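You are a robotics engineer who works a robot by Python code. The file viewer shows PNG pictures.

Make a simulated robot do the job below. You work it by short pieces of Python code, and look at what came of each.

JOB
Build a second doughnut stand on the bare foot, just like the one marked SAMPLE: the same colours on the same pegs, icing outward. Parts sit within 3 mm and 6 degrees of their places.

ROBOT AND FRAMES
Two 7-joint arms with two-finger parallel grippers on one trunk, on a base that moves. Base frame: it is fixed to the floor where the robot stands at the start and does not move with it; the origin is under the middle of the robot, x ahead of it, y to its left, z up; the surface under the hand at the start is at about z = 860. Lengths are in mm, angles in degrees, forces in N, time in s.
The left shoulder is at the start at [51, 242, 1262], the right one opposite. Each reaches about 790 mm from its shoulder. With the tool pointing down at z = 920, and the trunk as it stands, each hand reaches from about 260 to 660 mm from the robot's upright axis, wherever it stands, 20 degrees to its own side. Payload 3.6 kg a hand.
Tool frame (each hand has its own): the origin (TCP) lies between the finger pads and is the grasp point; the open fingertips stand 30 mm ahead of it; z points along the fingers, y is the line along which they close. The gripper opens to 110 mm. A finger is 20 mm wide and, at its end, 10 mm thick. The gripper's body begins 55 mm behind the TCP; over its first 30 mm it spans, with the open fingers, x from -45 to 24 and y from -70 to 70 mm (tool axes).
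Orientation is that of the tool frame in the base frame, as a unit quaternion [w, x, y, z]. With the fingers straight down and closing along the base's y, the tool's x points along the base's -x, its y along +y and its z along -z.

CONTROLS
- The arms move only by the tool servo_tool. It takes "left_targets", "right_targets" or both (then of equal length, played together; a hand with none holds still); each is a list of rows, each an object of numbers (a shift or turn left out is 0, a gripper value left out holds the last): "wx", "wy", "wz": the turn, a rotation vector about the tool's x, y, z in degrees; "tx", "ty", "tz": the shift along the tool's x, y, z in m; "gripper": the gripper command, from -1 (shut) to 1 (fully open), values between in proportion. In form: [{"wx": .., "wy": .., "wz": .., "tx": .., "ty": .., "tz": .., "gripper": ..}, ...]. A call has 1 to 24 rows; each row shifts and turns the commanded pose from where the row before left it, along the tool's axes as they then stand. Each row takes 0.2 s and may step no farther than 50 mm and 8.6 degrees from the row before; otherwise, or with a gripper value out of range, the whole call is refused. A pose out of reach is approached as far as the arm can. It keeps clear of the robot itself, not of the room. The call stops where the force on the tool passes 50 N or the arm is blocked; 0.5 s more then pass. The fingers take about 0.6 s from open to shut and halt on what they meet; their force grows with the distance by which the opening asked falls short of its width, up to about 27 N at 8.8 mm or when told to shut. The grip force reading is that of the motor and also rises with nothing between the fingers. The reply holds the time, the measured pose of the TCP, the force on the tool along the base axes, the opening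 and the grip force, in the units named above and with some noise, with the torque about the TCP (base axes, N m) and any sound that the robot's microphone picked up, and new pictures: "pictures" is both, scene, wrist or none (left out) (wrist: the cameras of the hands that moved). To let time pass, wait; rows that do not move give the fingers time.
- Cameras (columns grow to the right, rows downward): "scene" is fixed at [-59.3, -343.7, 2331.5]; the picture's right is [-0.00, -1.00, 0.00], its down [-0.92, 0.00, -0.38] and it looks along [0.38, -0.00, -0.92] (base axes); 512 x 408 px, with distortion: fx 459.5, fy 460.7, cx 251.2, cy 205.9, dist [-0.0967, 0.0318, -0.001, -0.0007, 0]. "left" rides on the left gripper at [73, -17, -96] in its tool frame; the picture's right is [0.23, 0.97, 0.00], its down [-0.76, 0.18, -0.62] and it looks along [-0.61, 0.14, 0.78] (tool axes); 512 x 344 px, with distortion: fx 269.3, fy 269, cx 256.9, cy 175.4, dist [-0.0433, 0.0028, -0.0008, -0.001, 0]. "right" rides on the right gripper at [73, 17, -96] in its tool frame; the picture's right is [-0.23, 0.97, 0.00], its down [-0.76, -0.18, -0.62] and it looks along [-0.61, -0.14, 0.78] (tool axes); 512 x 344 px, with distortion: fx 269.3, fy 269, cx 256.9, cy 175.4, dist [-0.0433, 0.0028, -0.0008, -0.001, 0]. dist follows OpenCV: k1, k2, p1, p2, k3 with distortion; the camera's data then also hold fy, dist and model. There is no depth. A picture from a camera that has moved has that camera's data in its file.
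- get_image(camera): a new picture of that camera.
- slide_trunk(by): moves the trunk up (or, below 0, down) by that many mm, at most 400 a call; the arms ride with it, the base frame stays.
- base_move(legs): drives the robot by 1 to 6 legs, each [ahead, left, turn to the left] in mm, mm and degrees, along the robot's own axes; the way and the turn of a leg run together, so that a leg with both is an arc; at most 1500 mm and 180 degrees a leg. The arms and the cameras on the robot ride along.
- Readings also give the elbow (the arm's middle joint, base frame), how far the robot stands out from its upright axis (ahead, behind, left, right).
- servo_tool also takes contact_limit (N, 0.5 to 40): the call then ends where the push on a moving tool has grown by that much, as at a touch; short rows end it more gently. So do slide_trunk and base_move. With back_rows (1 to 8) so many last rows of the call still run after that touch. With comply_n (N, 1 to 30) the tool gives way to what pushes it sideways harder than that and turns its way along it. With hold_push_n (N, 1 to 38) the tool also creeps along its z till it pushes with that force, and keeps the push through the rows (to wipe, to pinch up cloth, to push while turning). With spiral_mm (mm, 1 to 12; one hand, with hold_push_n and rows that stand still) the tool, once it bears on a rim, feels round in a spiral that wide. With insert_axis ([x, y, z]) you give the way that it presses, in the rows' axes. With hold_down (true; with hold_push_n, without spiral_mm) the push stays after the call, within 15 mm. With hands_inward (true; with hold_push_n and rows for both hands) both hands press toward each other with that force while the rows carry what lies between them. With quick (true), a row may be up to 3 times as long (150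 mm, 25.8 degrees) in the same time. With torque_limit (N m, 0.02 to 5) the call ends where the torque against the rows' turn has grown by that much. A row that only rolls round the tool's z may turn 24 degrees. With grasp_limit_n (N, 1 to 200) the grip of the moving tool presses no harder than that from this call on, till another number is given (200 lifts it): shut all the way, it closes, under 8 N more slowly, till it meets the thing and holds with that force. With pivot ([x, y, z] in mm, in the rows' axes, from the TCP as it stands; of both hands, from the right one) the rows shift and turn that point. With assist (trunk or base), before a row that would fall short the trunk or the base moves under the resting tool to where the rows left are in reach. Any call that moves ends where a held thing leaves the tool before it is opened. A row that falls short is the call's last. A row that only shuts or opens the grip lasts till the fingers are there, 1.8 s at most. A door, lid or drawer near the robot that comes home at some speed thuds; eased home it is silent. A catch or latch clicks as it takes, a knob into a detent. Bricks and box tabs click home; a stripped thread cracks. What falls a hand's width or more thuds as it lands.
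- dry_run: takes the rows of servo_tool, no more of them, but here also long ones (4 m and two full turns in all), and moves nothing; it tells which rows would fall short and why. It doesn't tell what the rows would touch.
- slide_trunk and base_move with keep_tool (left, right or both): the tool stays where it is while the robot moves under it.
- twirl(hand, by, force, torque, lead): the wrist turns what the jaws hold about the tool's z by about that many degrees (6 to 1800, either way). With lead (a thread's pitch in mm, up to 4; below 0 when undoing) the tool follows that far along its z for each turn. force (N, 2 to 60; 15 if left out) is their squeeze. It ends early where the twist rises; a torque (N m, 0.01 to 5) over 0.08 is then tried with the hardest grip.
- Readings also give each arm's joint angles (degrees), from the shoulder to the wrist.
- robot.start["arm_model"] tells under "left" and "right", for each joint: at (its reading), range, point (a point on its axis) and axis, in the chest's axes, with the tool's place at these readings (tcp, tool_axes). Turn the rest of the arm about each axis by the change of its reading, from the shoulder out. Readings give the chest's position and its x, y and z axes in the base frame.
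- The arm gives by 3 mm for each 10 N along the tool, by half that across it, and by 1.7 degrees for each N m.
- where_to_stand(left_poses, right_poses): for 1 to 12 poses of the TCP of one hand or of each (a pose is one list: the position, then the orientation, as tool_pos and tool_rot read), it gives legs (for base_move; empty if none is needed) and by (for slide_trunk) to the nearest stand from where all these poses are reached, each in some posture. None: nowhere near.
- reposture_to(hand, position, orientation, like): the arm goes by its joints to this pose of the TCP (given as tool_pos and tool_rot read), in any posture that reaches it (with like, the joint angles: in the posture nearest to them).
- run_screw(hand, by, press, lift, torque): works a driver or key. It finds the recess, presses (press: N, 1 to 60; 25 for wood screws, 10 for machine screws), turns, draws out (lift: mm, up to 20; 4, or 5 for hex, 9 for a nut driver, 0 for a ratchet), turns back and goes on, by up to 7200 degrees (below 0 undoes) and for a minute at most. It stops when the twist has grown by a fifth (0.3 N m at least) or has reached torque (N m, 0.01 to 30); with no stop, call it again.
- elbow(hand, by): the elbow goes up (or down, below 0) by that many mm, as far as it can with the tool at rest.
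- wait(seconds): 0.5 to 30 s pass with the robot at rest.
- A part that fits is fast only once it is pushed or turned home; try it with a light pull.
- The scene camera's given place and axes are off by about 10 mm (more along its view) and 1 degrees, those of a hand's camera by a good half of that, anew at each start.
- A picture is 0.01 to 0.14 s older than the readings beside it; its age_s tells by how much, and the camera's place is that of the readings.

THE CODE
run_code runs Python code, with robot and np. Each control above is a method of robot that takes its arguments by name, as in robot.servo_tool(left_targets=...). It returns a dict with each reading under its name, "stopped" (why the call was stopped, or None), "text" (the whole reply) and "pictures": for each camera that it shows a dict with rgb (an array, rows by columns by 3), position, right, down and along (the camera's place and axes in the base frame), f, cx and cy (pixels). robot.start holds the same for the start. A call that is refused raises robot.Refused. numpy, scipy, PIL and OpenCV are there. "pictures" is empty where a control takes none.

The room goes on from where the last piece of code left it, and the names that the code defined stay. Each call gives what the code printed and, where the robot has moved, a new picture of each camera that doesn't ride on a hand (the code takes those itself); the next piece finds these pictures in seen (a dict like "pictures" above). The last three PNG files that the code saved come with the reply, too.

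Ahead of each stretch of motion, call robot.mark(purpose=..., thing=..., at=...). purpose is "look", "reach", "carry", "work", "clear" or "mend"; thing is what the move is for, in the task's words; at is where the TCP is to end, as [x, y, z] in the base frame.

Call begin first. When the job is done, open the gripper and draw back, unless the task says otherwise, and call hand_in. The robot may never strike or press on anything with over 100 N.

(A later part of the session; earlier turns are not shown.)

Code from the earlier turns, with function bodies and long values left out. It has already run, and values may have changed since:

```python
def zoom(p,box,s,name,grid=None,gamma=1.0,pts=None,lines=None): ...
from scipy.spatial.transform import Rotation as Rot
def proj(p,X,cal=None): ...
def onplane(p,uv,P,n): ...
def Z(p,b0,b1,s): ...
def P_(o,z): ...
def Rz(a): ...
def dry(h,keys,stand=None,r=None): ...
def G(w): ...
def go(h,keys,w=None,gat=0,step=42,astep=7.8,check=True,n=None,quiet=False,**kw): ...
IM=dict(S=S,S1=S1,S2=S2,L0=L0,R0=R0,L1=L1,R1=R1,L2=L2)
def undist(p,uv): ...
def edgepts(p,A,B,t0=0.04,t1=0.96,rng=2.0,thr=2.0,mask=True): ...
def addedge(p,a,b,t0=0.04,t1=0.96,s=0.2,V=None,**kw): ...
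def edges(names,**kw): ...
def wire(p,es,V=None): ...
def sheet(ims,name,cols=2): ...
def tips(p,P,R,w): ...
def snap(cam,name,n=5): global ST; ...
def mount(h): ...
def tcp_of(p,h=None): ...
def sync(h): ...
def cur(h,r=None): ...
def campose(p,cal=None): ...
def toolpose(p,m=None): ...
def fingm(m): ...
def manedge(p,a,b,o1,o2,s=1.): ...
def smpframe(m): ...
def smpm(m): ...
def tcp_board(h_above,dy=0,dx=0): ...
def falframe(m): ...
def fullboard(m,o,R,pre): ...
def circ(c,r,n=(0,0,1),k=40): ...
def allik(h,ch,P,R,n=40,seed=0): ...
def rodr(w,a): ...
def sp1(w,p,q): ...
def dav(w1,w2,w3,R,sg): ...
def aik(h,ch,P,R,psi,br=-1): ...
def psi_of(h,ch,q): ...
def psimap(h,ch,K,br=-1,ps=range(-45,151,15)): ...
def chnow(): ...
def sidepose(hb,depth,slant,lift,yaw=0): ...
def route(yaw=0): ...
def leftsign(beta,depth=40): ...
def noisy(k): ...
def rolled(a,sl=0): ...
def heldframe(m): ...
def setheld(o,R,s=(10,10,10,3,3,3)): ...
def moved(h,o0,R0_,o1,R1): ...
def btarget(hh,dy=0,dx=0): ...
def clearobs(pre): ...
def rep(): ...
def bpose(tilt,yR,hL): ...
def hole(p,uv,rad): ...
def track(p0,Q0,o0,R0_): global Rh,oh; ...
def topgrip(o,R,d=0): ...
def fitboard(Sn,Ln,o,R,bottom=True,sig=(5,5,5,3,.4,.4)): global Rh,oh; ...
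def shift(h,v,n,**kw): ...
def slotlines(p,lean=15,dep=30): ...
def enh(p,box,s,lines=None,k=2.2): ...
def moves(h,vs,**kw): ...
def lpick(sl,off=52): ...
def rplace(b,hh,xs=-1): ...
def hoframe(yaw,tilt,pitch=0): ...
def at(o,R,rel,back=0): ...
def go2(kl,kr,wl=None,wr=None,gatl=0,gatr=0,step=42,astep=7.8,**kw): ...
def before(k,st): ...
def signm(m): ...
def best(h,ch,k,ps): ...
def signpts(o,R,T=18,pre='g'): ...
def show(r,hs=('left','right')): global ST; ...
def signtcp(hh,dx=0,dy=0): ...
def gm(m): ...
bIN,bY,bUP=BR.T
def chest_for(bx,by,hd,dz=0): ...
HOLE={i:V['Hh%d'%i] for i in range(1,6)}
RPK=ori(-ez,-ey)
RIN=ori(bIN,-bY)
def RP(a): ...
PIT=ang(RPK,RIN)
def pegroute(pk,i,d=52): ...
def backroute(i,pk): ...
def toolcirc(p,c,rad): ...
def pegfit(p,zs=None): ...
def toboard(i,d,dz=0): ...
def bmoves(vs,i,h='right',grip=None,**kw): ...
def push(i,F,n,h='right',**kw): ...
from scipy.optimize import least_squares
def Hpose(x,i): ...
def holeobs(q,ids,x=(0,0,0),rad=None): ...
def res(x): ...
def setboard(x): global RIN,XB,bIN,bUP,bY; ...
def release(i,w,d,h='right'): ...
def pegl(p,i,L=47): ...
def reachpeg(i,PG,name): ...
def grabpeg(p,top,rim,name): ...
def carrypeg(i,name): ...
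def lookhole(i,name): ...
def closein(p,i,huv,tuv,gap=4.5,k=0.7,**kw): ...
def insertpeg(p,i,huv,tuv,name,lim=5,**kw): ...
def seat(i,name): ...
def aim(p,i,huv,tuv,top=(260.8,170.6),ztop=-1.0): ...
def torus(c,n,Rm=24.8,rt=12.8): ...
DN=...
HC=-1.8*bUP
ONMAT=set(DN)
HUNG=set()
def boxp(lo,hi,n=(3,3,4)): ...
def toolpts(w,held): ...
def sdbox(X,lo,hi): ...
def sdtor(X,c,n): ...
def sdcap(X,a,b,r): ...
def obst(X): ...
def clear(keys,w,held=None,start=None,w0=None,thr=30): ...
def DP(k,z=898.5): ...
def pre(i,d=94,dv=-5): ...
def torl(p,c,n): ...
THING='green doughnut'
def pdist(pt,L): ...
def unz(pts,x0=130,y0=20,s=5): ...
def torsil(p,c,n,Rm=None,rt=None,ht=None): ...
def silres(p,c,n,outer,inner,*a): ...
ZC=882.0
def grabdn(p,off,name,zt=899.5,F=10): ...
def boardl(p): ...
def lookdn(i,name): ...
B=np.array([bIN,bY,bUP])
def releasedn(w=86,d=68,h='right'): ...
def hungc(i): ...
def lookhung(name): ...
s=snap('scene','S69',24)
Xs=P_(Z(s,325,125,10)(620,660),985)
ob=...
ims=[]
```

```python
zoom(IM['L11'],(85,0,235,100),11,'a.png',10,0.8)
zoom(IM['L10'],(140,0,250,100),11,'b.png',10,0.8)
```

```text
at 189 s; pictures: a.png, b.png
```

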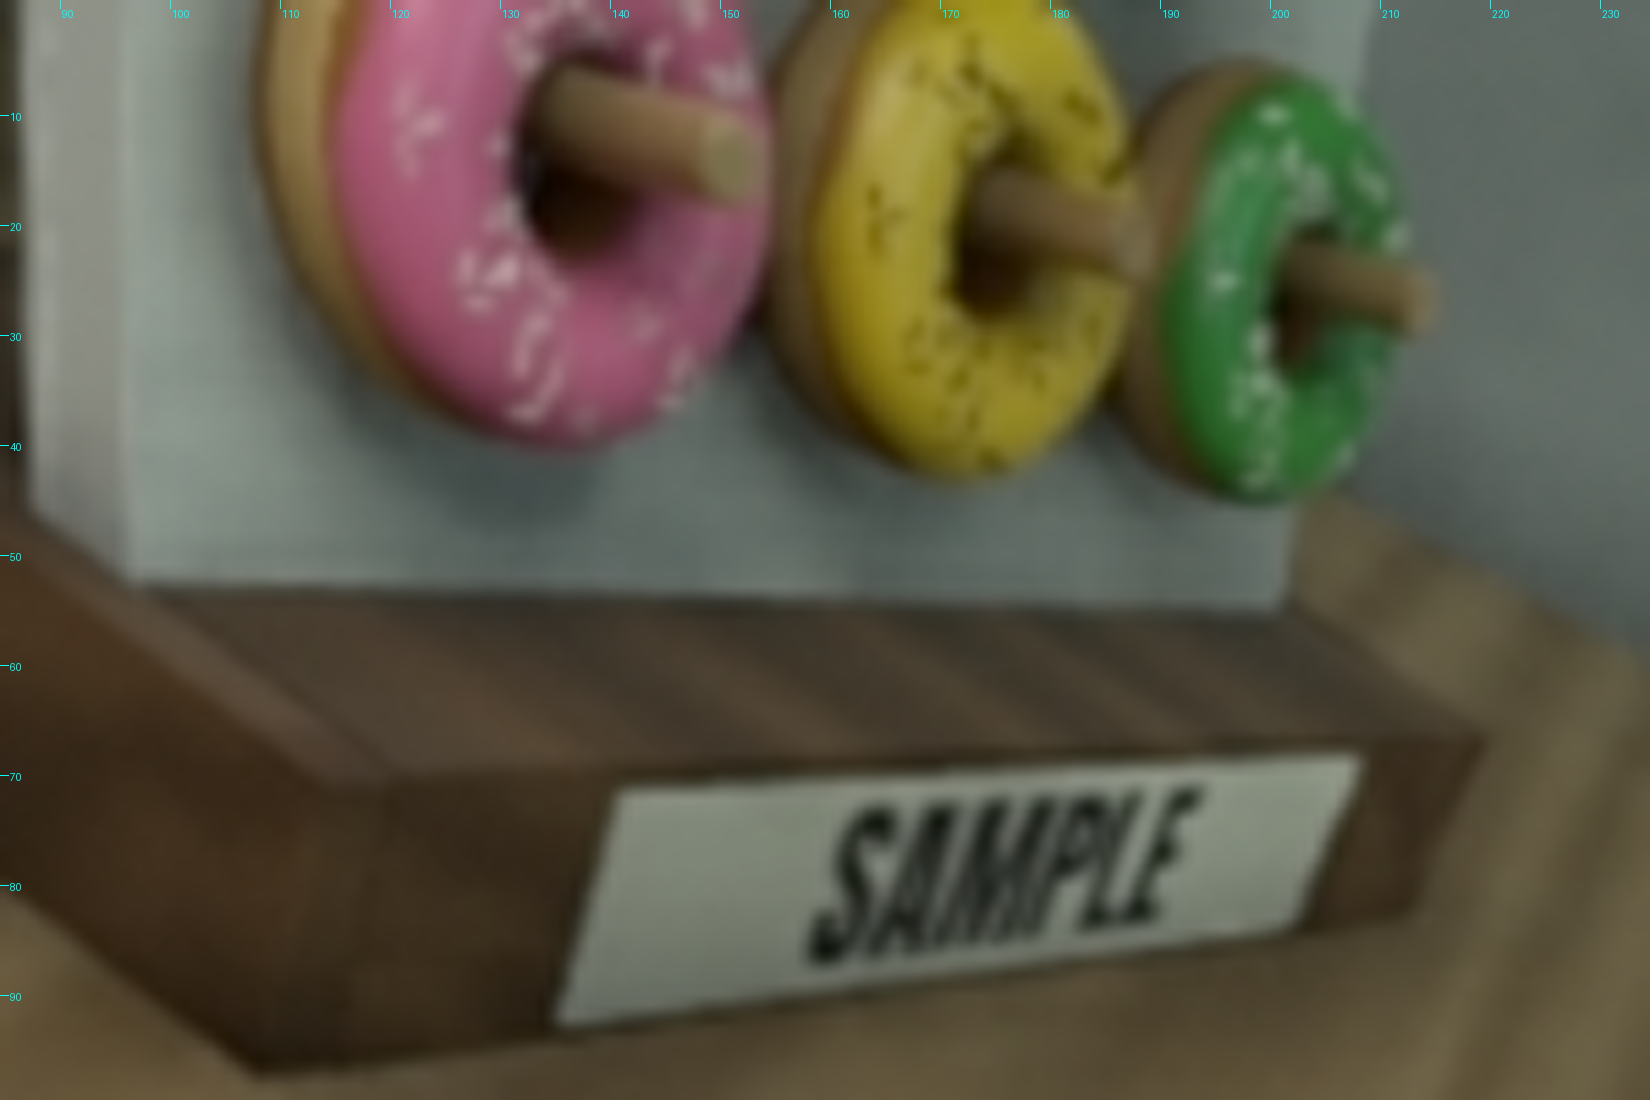

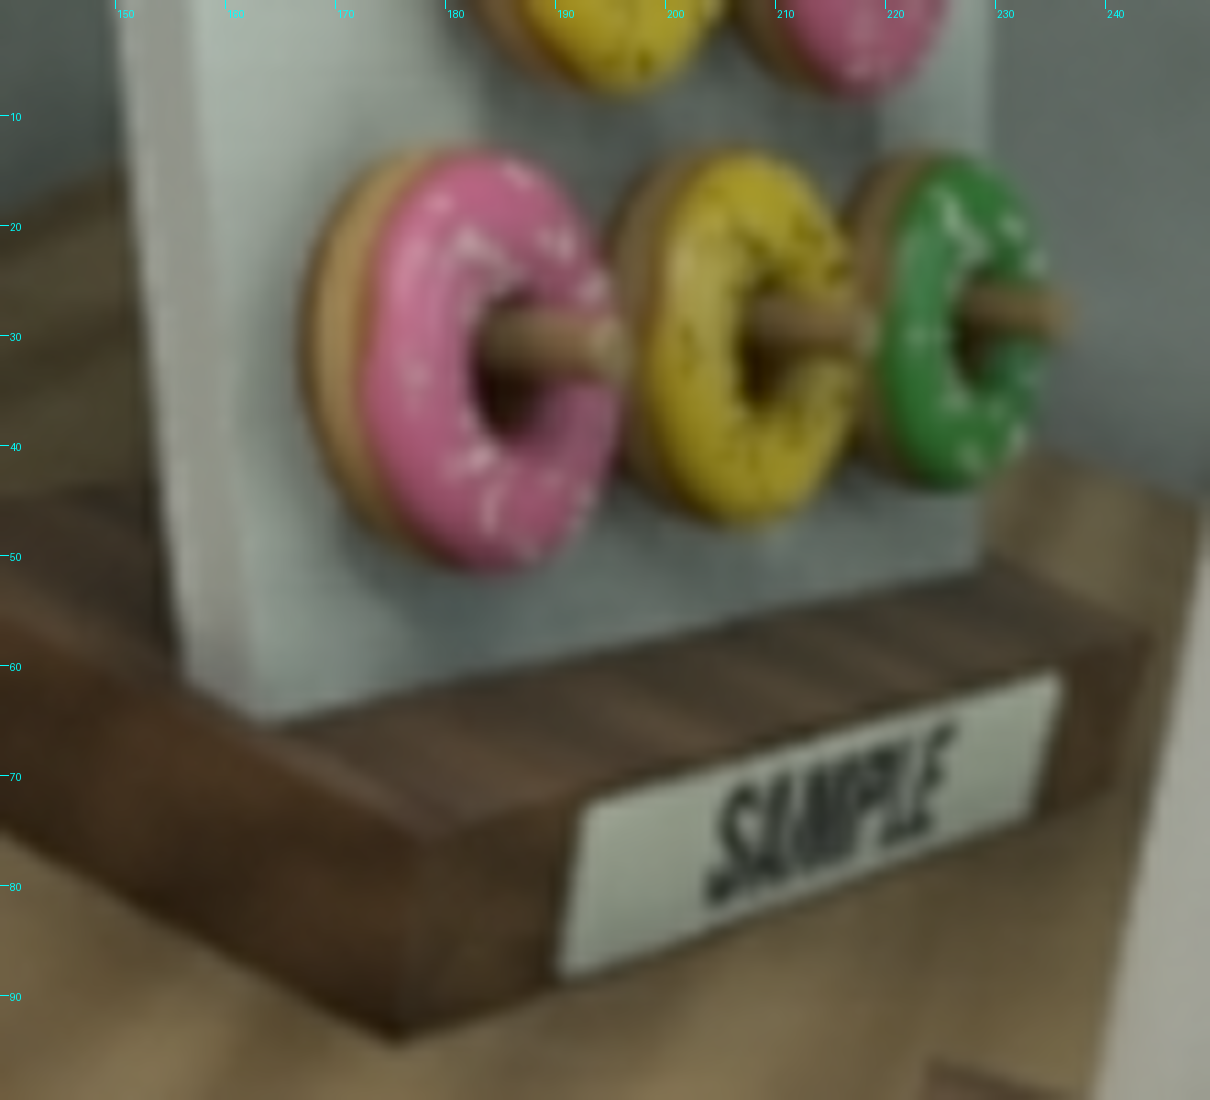

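```python
q=IM['L11']; U=lambda pts:unz(pts,85,0,11)
UV={3:(90,0),4:(0,0),5:(-90,0),1:(45,85),2:(-45,85)}
sil={3:U([(255,100),(320,310),(430,412),(560,452),(700,380),(772,200)]),4:U([(960,483),(1085,400),(1110,100),(775,120),(810,400)]),5:U([(1240,60),(1360,110),(1375,420),(1260,505),(1150,450),(1145,130)])}
tips=dict(zip((3,4,5),U([(733,163),(1133,243),(1420,300)])))
sc=unz([(197,563),(958,897),(1243,512),(392,141)],325,125,10)
def fr(x):
    Q=Rz(x[3])@Rot.from_rotvec(np.radians([x[5],x[4],0])).as_matrix(); A=(Q@B.T); return (lambda d,u,v:x[:3]+A@np.array([-d,u,v])),A[:,0]
def rs(x):
    F_,n=fr(x); L,dc,dv,vb=x[6:10]; e=[]; pr=lambda X:proj(q,np.array([X]))[0]+x[10:12]
    a,b,c,d=U([(132,583),(119,0),(1284,610),(1372,0)])
    e+=list(pr(F_(0,140,vb))-a)+list(pr(F_(0,-140,vb))-c)
    e+=[pdist(b,np.array([pr(F_(0,140,v)) for v in (-60,0,60,140)])),pdist(d,np.array([pr(F_(0,-140,v)) for v in (-60,0,60,140)]))]
    for i in (3,4,5):
        e+=list(pr(F_(L,*UV[i]))-tips[i]); e+=silres(q,F_(dc,UV[i][0],-dv),n,[u-x[10:12] for u in sil[i]],[])
    e=[v/0.4 for v in e]
    for uv,(u,v) in zip(sc,((140,vb),(-140,vb),(-140,139.5),(140,139.5))): e+=list((proj(s,np.array([F_(0,u,v)]))[0]-uv)/0.6)
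    e+=[x[5]/0.3,(x[4]+1)/0.7,x[10]/2,x[11]/2]
    return e
f=least_squares(rs,[600,-820,967,-25,-1,0.1,48,16,6,-66,.1,.1],diff_step=1e-4,x_scale=1); print(f.x); print(np.round(f.fun,1))
J=f.jac; print(np.sqrt(np.diag(np.linalg.pinv(J.T@J))))
F_,n=fr(f.x); XSAMP=f.x.copy()
zoom(q,(85,0,235,100),11,'a.png',10,0.8,lines=[l+f.x[10:12] for i in (3,4,5) for l in torsil(q,F_(f.x[7],UV[i][0],-f.x[8]),n)+[proj(q,circ(F_(f.x[6],*UV[i]),5,n))]])
```

```text
[ 601.32 -828.26  961.73  -26.57   -0.96    0.15   51.52   16.69    5.84  -67.84    1.67   -3.07]
[-0.7  0.2 -0.7 -0.4 -1.1 -0.2 -0.2  0.1  0.3  0.5  0.5 -0.6  1.7  1.3 -0.2 -0.1 -0.8  2.9  2.2  5.1  1.1  0.4  0.2 -0.4  0.5  1.9 -0.5  0.9  2.3
  1.2 -0.2  0.   0.8 -0.  -0.1  1.1  0.1  0.5  0.1  0.8 -1.5]
[1.59 1.3  2.26 0.19 0.41 0.17 0.73 0.56 0.54 0.83 1.04 0.92]
at 189 s; pictures: a.png
```

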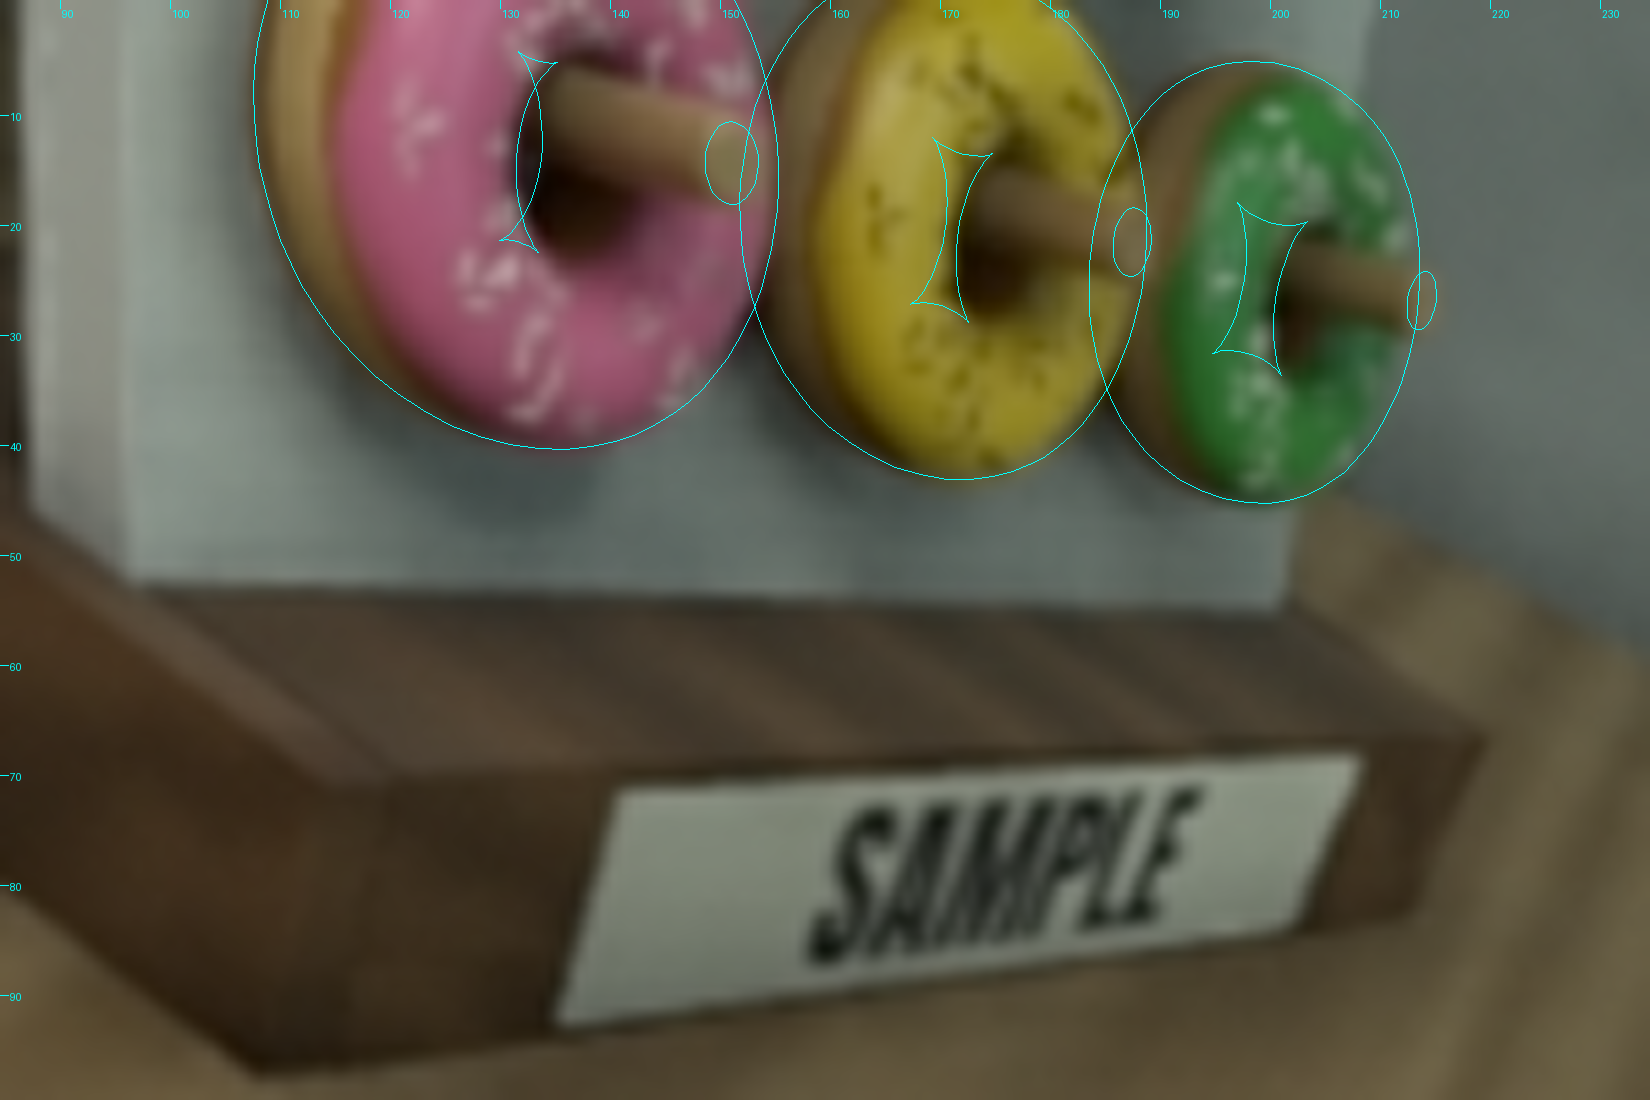

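```python
HC=-1.6*bUP+0.5*bY
def boardl(p):
    L=[]
    for i in HOLE: L+=[proj(p,circ(HOLE[i]+HC,6.3,bIN)),proj(p,circ(HOLE[i]+HC-51*bIN-3.2*bUP,5,bIN))]
    return [l for l in L if np.all(np.abs(l)<900)]
def hungc(i): return HOLE[i]+HC-16.5*bIN-7*bUP
def sdtor(X,c,n):
    d=X-c; h=d@n; rr=np.linalg.norm(d-np.outer(h,n),axis=1); return np.hypot(rr-24.8,np.maximum(np.abs(h)-3,0))-13.2
def obst(X):
    B=np.array([bIN,bY,bUP]); Y=(X-HOLE[4]-HC)@B.T
    o={'board':sdbox(Y,(0,-141,-80),(20,141,140)),'sign':sdbox(Y,(-4,-82,140),(24,82,200)),'foot':sdbox(X,(361,-630,800),(518,-322,904)),'mat':X[:,2]-866}
    for i in HOLE:
        o['peg%d'%i]=sdcap(X,HOLE[i]+HC,HOLE[i]+HC-47*bIN-3*bUP,6.3)
        if i in HUNG: o['d%d'%i]=sdtor(X,hungc(i),bIN)
    for k in ONMAT: o[k]=sdtor(X,np.r_[DN[k][:2],882],np.array([0,0,1.]))
    return o
for k in DN: DN[k]=DN[k]+[-2,2,0]
def reachdn(k,keys,name):
    robot.mark(purpose='reach',thing=THING,at=[float(v) for v in DP(k)])
    keys=keys+[(DP(k,942)+[-1,-1,0],RPK),(DP(k,914),RPK)]
    ps=clear(keys,98)
    r=go('right',keys,w=98,gat=len(ps)//2)
    p=snap('right',name,8); zoom(p,(130,20,400,250),5,'a.png',20,0.8,lines=torsil(p,DP(k,ZC),[0,0,1])); return p
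THING='yellow doughnut'
keys=[(pre(5,122)+bY*45,RP(PIT-7)),([308,-380,1005],RP(40)),([385,-232,990],RP(10))]
kk=keys+[(DP('yB',942),RPK),(DP('yB'),RPK)]
clear(kk,98)
k2=[(DP('yB',945),RPK),([375,-235,995],RP(10)),([305,-370,1005],RP(45)),(pre(4,122)+bY*25,RP(PIT-4)),(pre(4,98),RIN)]
clear(k2,76,'yB',(DP('yB'),RPK))
print(dry('right',[('a',)+tuple(k) for k in kk+k2]+[('in',pre(4,32),RIN)]))
```

```text
13 rows [(('fing', 'mat'), (2.5, 12)), (('fing', 'yB'), (11.0, 12)), (('cam', 'board'), (25.0, 10))]
13 rows [(('dn', 'mat'), (9.8, 0)), (('fing', 'mat'), (11.8, 0)), (('dn', 'peg4'), (20.4, 12)), (('cam', 'board'), (25.3, 2)), (('dn', 'pB'), (29.6, 0))]
every row is in reach
at 189 s; pictures: scene
```

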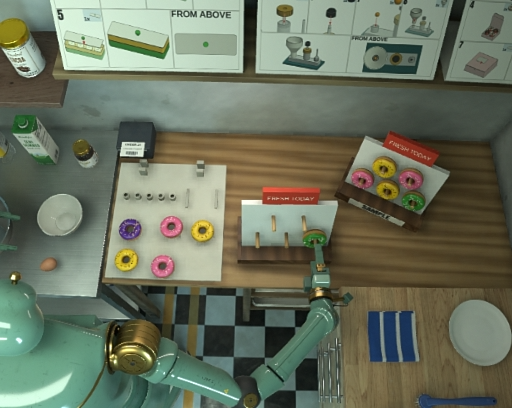

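```python
p=reachdn('yB',[(pre(5,122)+bY*45,RP(PIT-7)),([308,-380,1005],RP(40)),([385,-226,990],RP(10))],'R70')
```

```text
13 rows [(('fing', 'yB'), (11.0, 12)), (('fing', 'mat'), (18.0, 12)), (('cam', 'board'), (25.6, 10))]
stopped: None t 192.3
right [ 467.84 -204.1   916.22] F [0.2, -0.3, 0.4] T [0.0, 0.02, 0.0] w 97.8 0.0 q [74.6, 63.2, -78.6, 99.1, 109.4, -99.6, -20.8] el [222.9, -355.3, 1147.9]
  rows 13 miss [1.74 0.52 2.22] 0.23 []
at 192 s; pictures: scene, a.png
```

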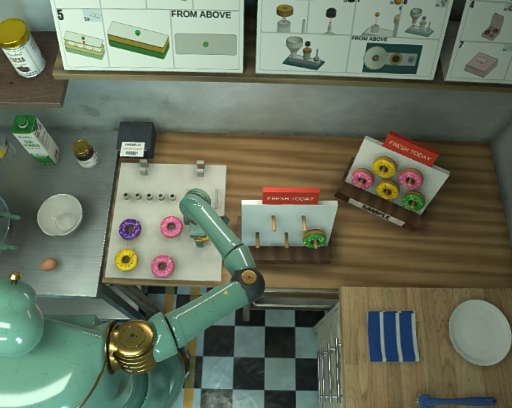

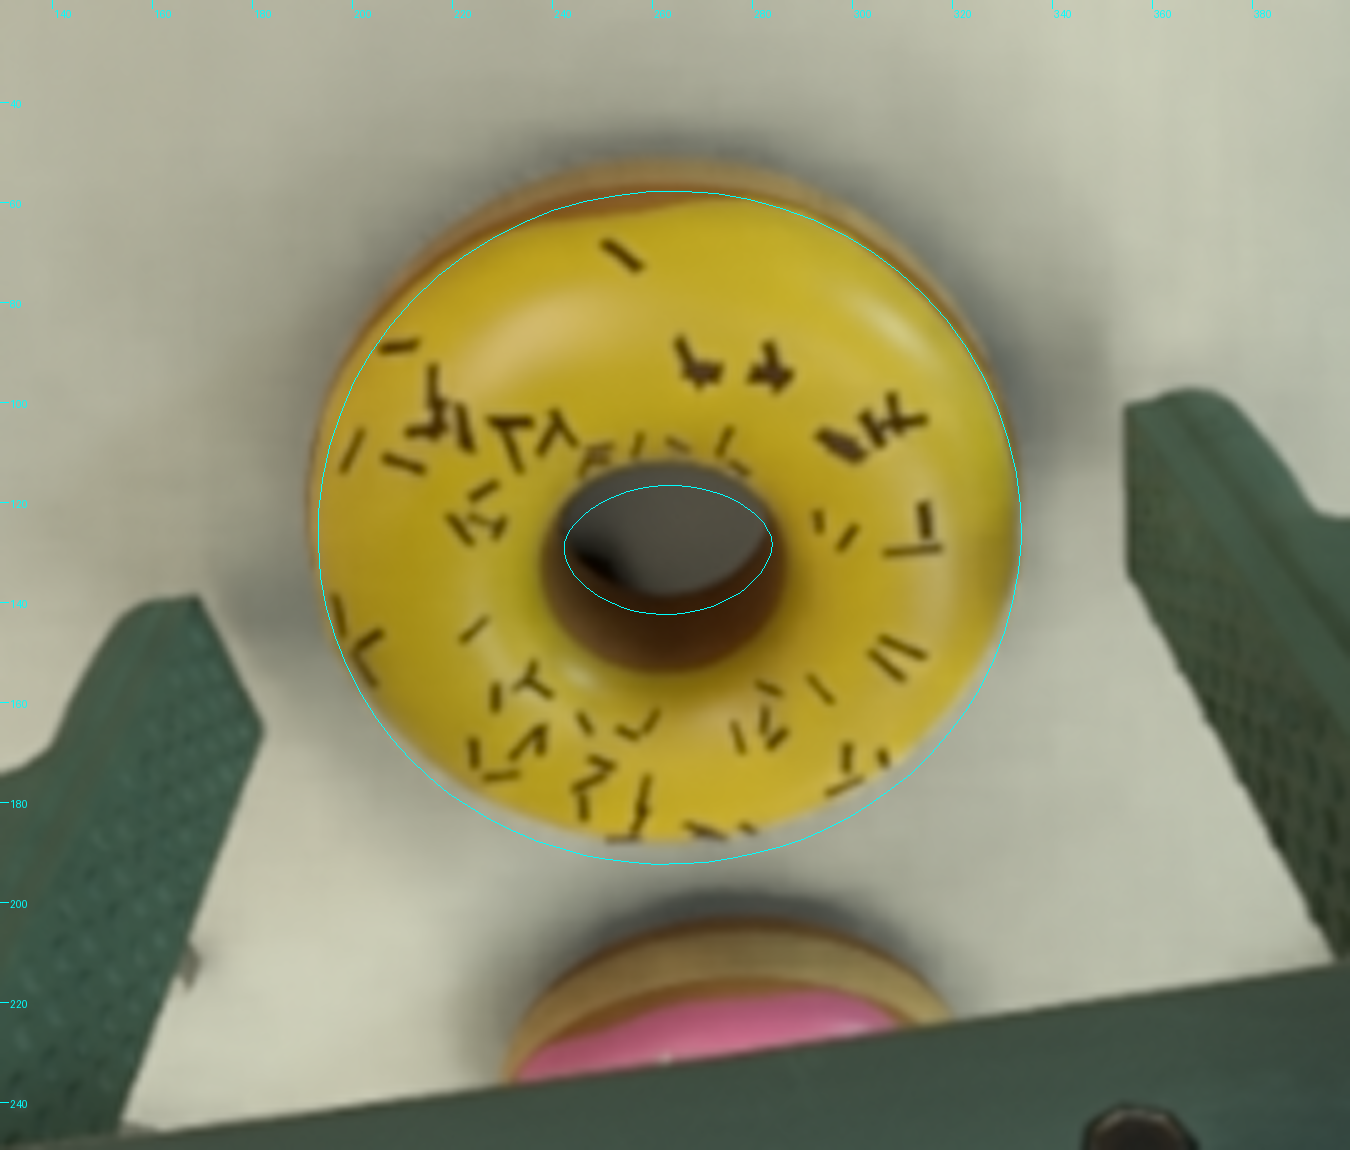

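```python
def fitdn(p,outer,inner=(),freez=False):
    P,R=toolpose(p); o=unz(outer); n_=unz(inner); z0=P[2]-ZC
    f=least_squares(lambda x:silres(p,P+R@[x[0],x[1],x[2]],[0,0,1],o,n_)+[(x[2]-z0)/(3 if freez else 0.7)],[0.1,0.1,z0],diff_step=1e-3,x_scale=1)
    print('offset',f.x,'z0',z0,np.round(f.fun,1)); return f.x
o=fitdn(p,[(670,158),(306,520),(655,843),(1021,510),(400,270),(930,270),(420,750),(905,755)],[(665,461),(665,594),(557,527),(770,525)])
q=grabdn(p,o[:2],'R71')
```

```text
offset [ 3.5   1.46 33.27] z0 33.344776986533134 [-0.1  0.4 -0.3  0.   0.4  0.3 -0.7 -0.1 -0.9  0.2  0.2  0.3 -0.1]
stopped: None t 194.7
right [ 465.37 -208.13  900.72] F [1.0, 0.2, -0.4] T [0.0, -0.03, -0.03] w 75.4 7.9 q [74.7, 63.8, -81.4, 98.7, 107.3, -95.5, -23.0] el [221.4, -354.9, 1148.5]
tool [ 465.94 -208.26  900.74]
at 195 s; pictures: scene, a.png
```

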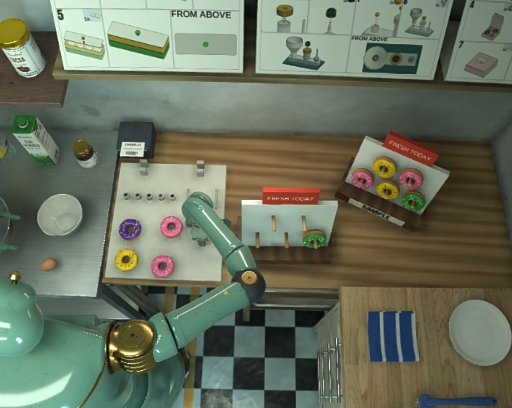

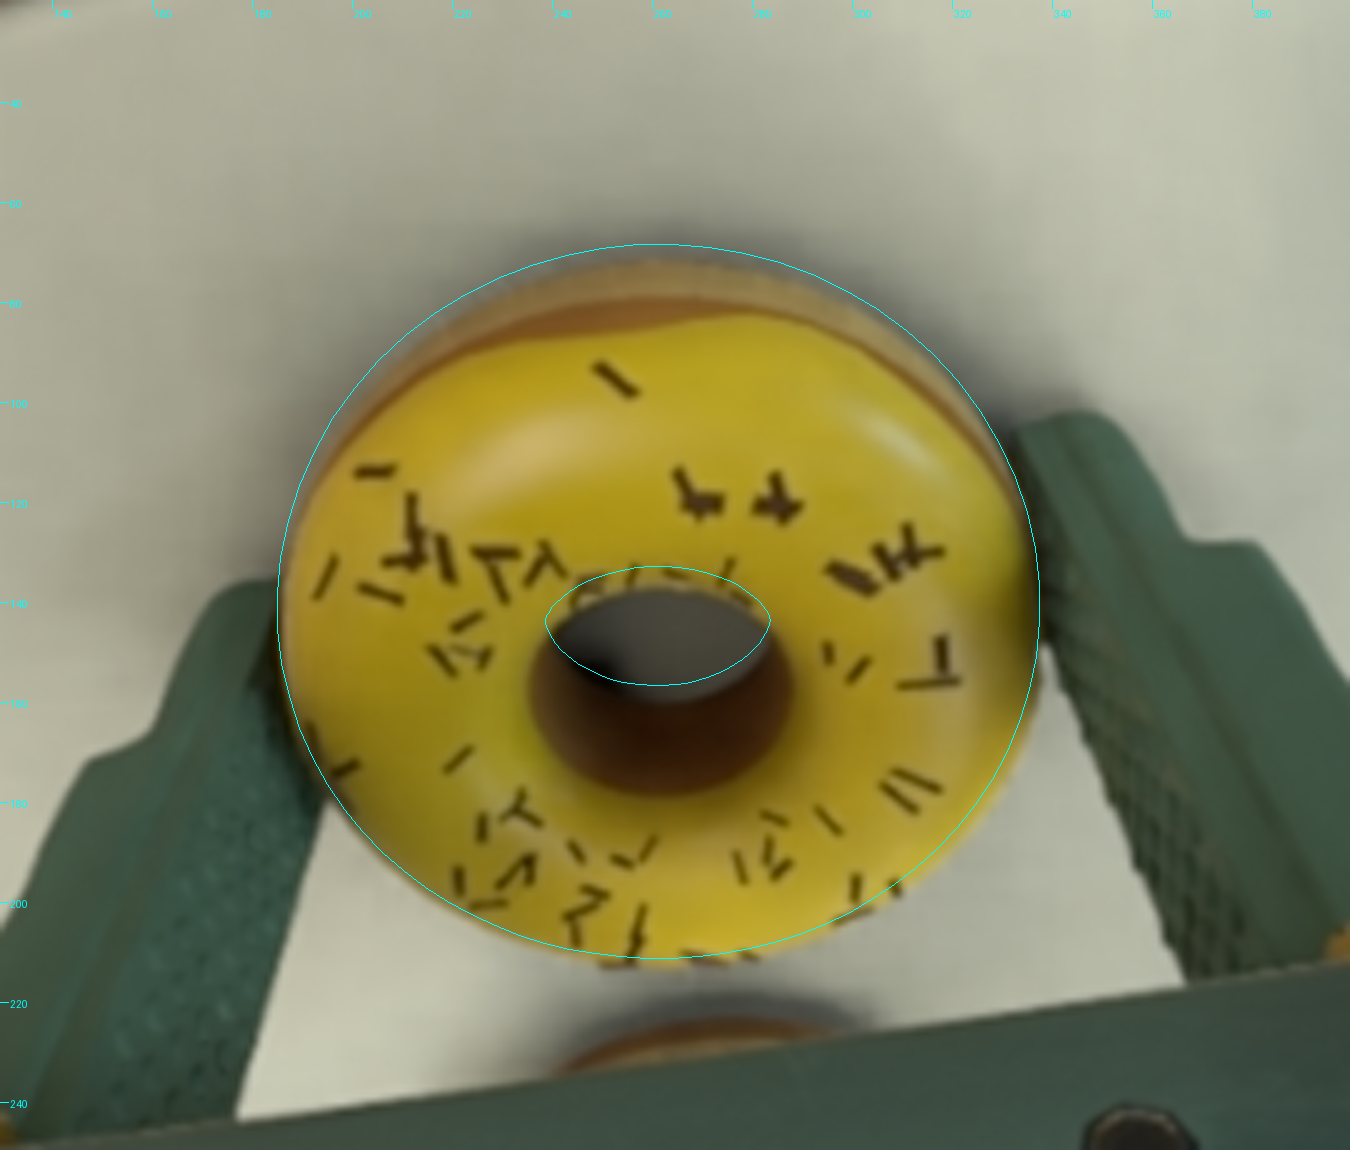

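```python
DOFF=fitdn(q,[(660,260),(660,968),(400,350),(915,350),(420,895),(920,880)],[(660,585),(660,701)])
def carrydn(k,i,mid,name):
    robot.mark(purpose='carry',thing=THING,at=[float(v) for v in pre(i,33)])
    P,R=cur('right')
    keys=[(P+[0,0,46],RPK)]+mid+[(pre(i,82+DOFF[2],-3.2)+bY*DOFF[0],RIN)]
    clear(keys,76,k); ONMAT.discard(k)
    r=go('right',keys,step=36,astep=7)
    return lookdn(i,name)
p=carrydn('yB',4,[([375,-232,995],RP(10)),([305,-370,1005],RP(45)),(pre(4,124)+bY*25,RP(PIT-4))],'R72')
```

```text
offset [-1.16 -0.25 18.15] z0 18.738310483663213 [-0.  -0.4  1.   0.5  0.   0.5 -0.7  0.8 -0.8]
13 rows [(('dn', 'mat'), (11.9, 0)), (('fing', 'mat'), (13.9, 0)), (('dn', 'peg4'), (22.6, 12)), (('cam', 'board'), (23.3, 2))]
stopped: None t 198.2
right [ 333.88 -478.74  990.37] F [0.0, 0.2, -1.4] T [0.0, 0.0, 0.01] w 75.4 7.8 q [135.1, 138.0, -123.7, 101.0, 129.6, -36.1, -142.9] el [-91.6, -328.0, 1065.2]
  rows 15 miss [ 0.34 -1.52 -1.92] 0.35 []
at [-99.23  -2.01  -5.59] ang [-0.21 -0.3   0.06]
at 198 s; pictures: scene, a.png
```

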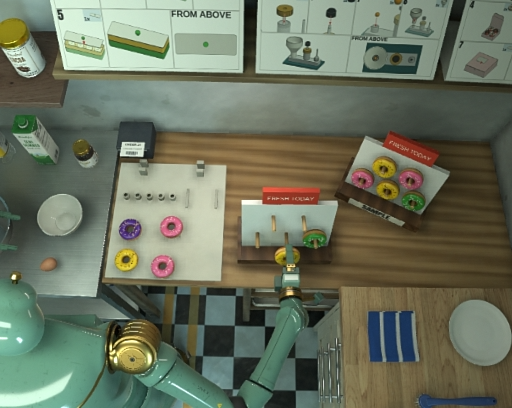

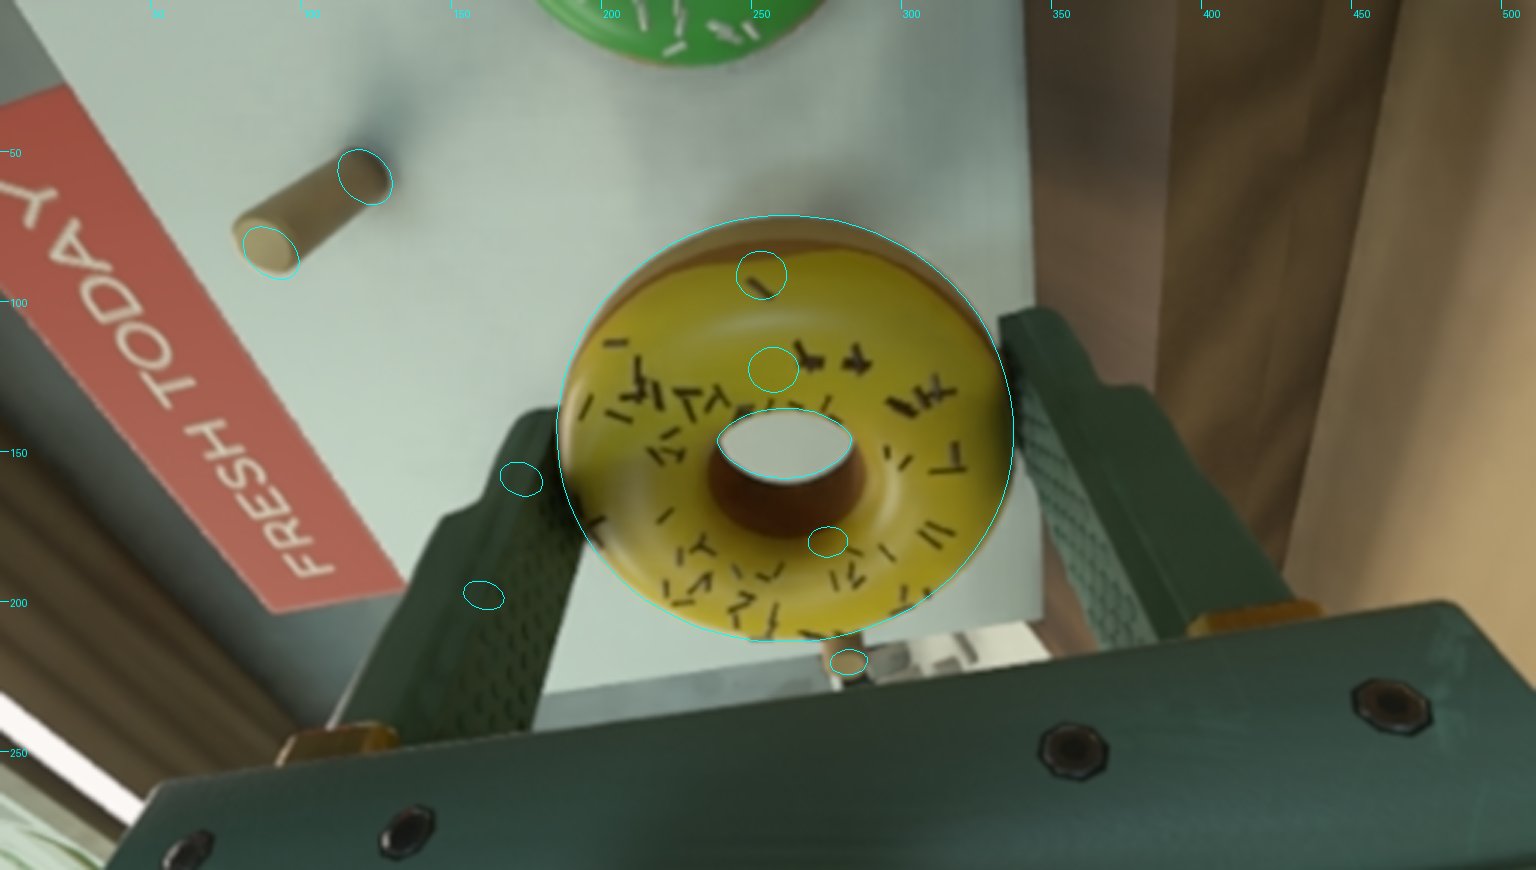

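```python
def thread(i,dy,dv,name,L=32):
    r=bmoves([(7,dy,dv),((L-7)/2,0,0),((L-7)/2,0,0)],i,contact_limit=3)
    p=lookdn(i,name)
    zoom(p,(220,110,300,180),12,'b.png',10,0.7,lines=boardl(p)+[toolcirc(p,DOFF,11.5)]); return p
p=thread(4,0.8,1.2,'R73')
```

```text
stopped: None t 199.8
right [ 364.39 -476.61  983.72] F [-0.6, -0.7, -1.2] T [0.0, 0.02, -0.02] w 75.4 7.8 q [138.6, 134.1, -128.5, 98.4, 127.1, -32.4, -142.4] el [-71.2, -336.9, 1060.4]
  moved [31.16  2.09  2.15] F [-0.24 -0.7  -1.32] at [-68.13  -0.09  -4.4 ]
at [-67.44  -0.9   -3.41] ang [-0.26 -0.27  0.07]
at 200 s; pictures: scene, a.png, b.png
```

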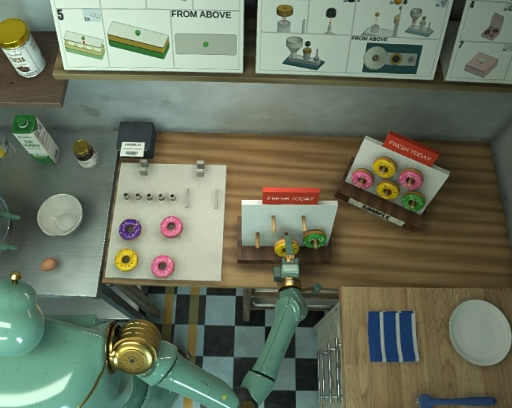

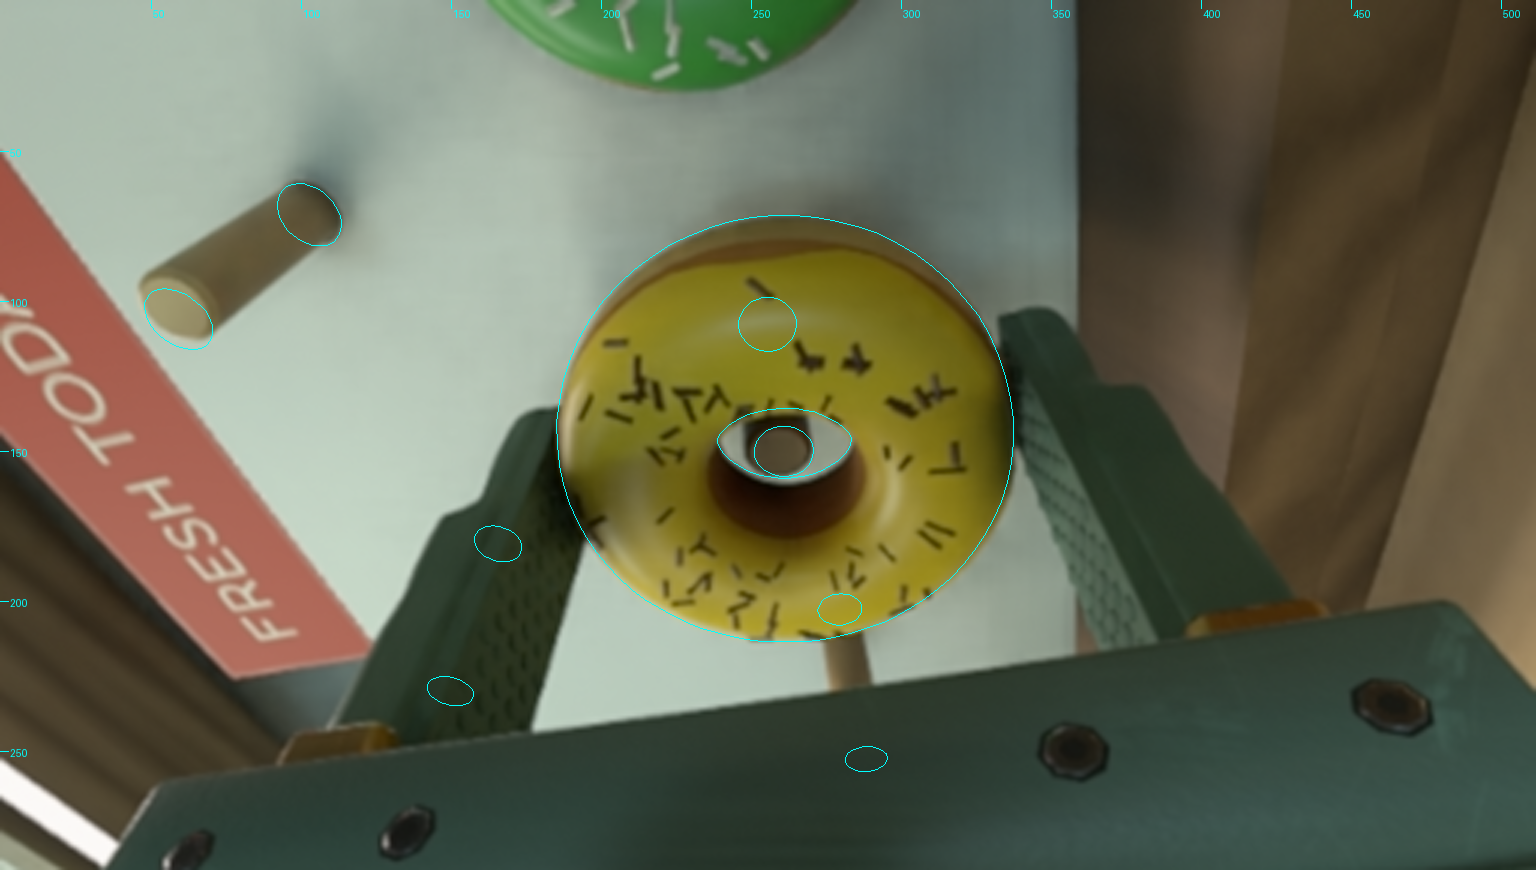

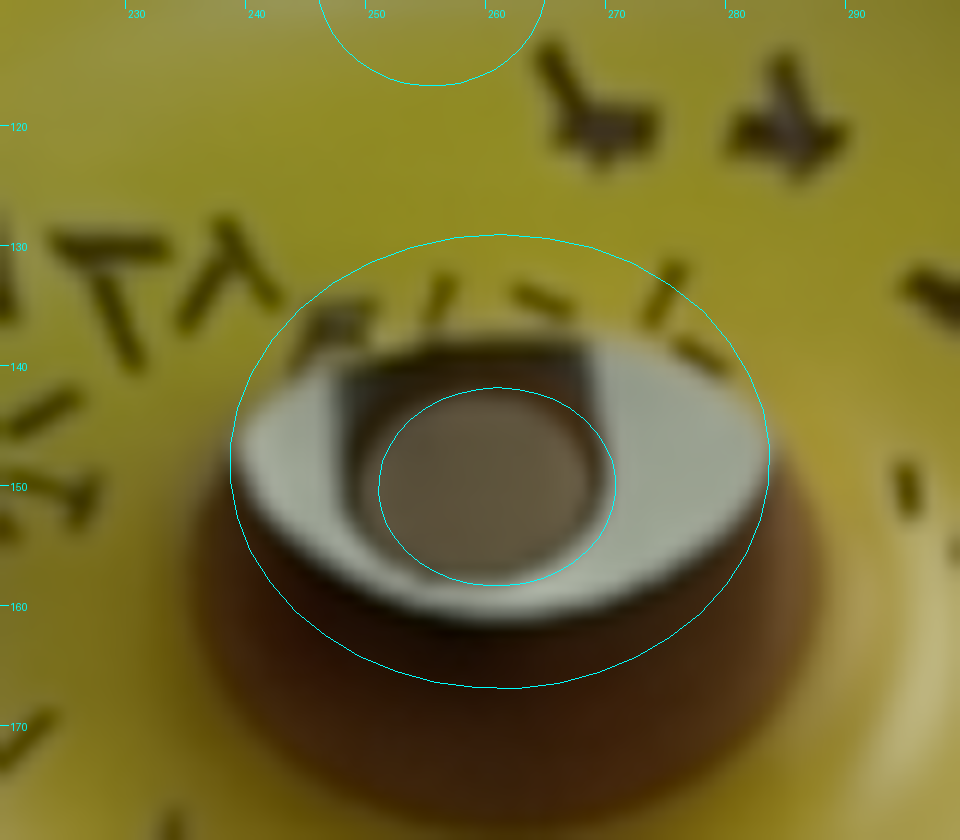

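```python
def home(i,dy,dv,name):
    P,R=cur('right'); L=-(P-HOLE[i])@bIN-(DOFF[2]+16.3)-4.5
    r=bmoves([(L/3,dy,dv*0.45),(L/3,0,dv*0.35),(L/3,0,dv*0.2),(2.5,0,0)]+[(1.5,0,0)]*5,i,contact_limit=3.5)
    p=lookdn(i,name)
    zoom(p,(220,130,300,210),12,'b.png',10,0.7,lines=boardl(p)+[toolcirc(p,DOFF,11.5)]); return p
p=home(4,0,-1.1,'R74')
```

```text
stopped: stopped in row 9 (right hand): the force on the tool changed by as much as was asked; the commanded pose now lies on the row's line, as far along as the tool got t 202.8
right [ 398.3  -476.97  972.07] F [-1.8, 0.4, 0.6] T [-0.01, -0.06, 0.0] w 75.4 8.7 q [144.8, 130.4, -135.4, 94.3, 125.3, -29.1, -143.1] el [-39.7, -348.5, 1054.2]
  moved [35.81 -0.39 -1.7 ] F [-1.9   0.4   0.07] at [-32.32  -0.47  -6.1 ]
at [-32.82  -0.74  -5.3 ] ang [ 0.04 -0.13  0.02]
at 203 s; pictures: scene, a.png, b.png
```

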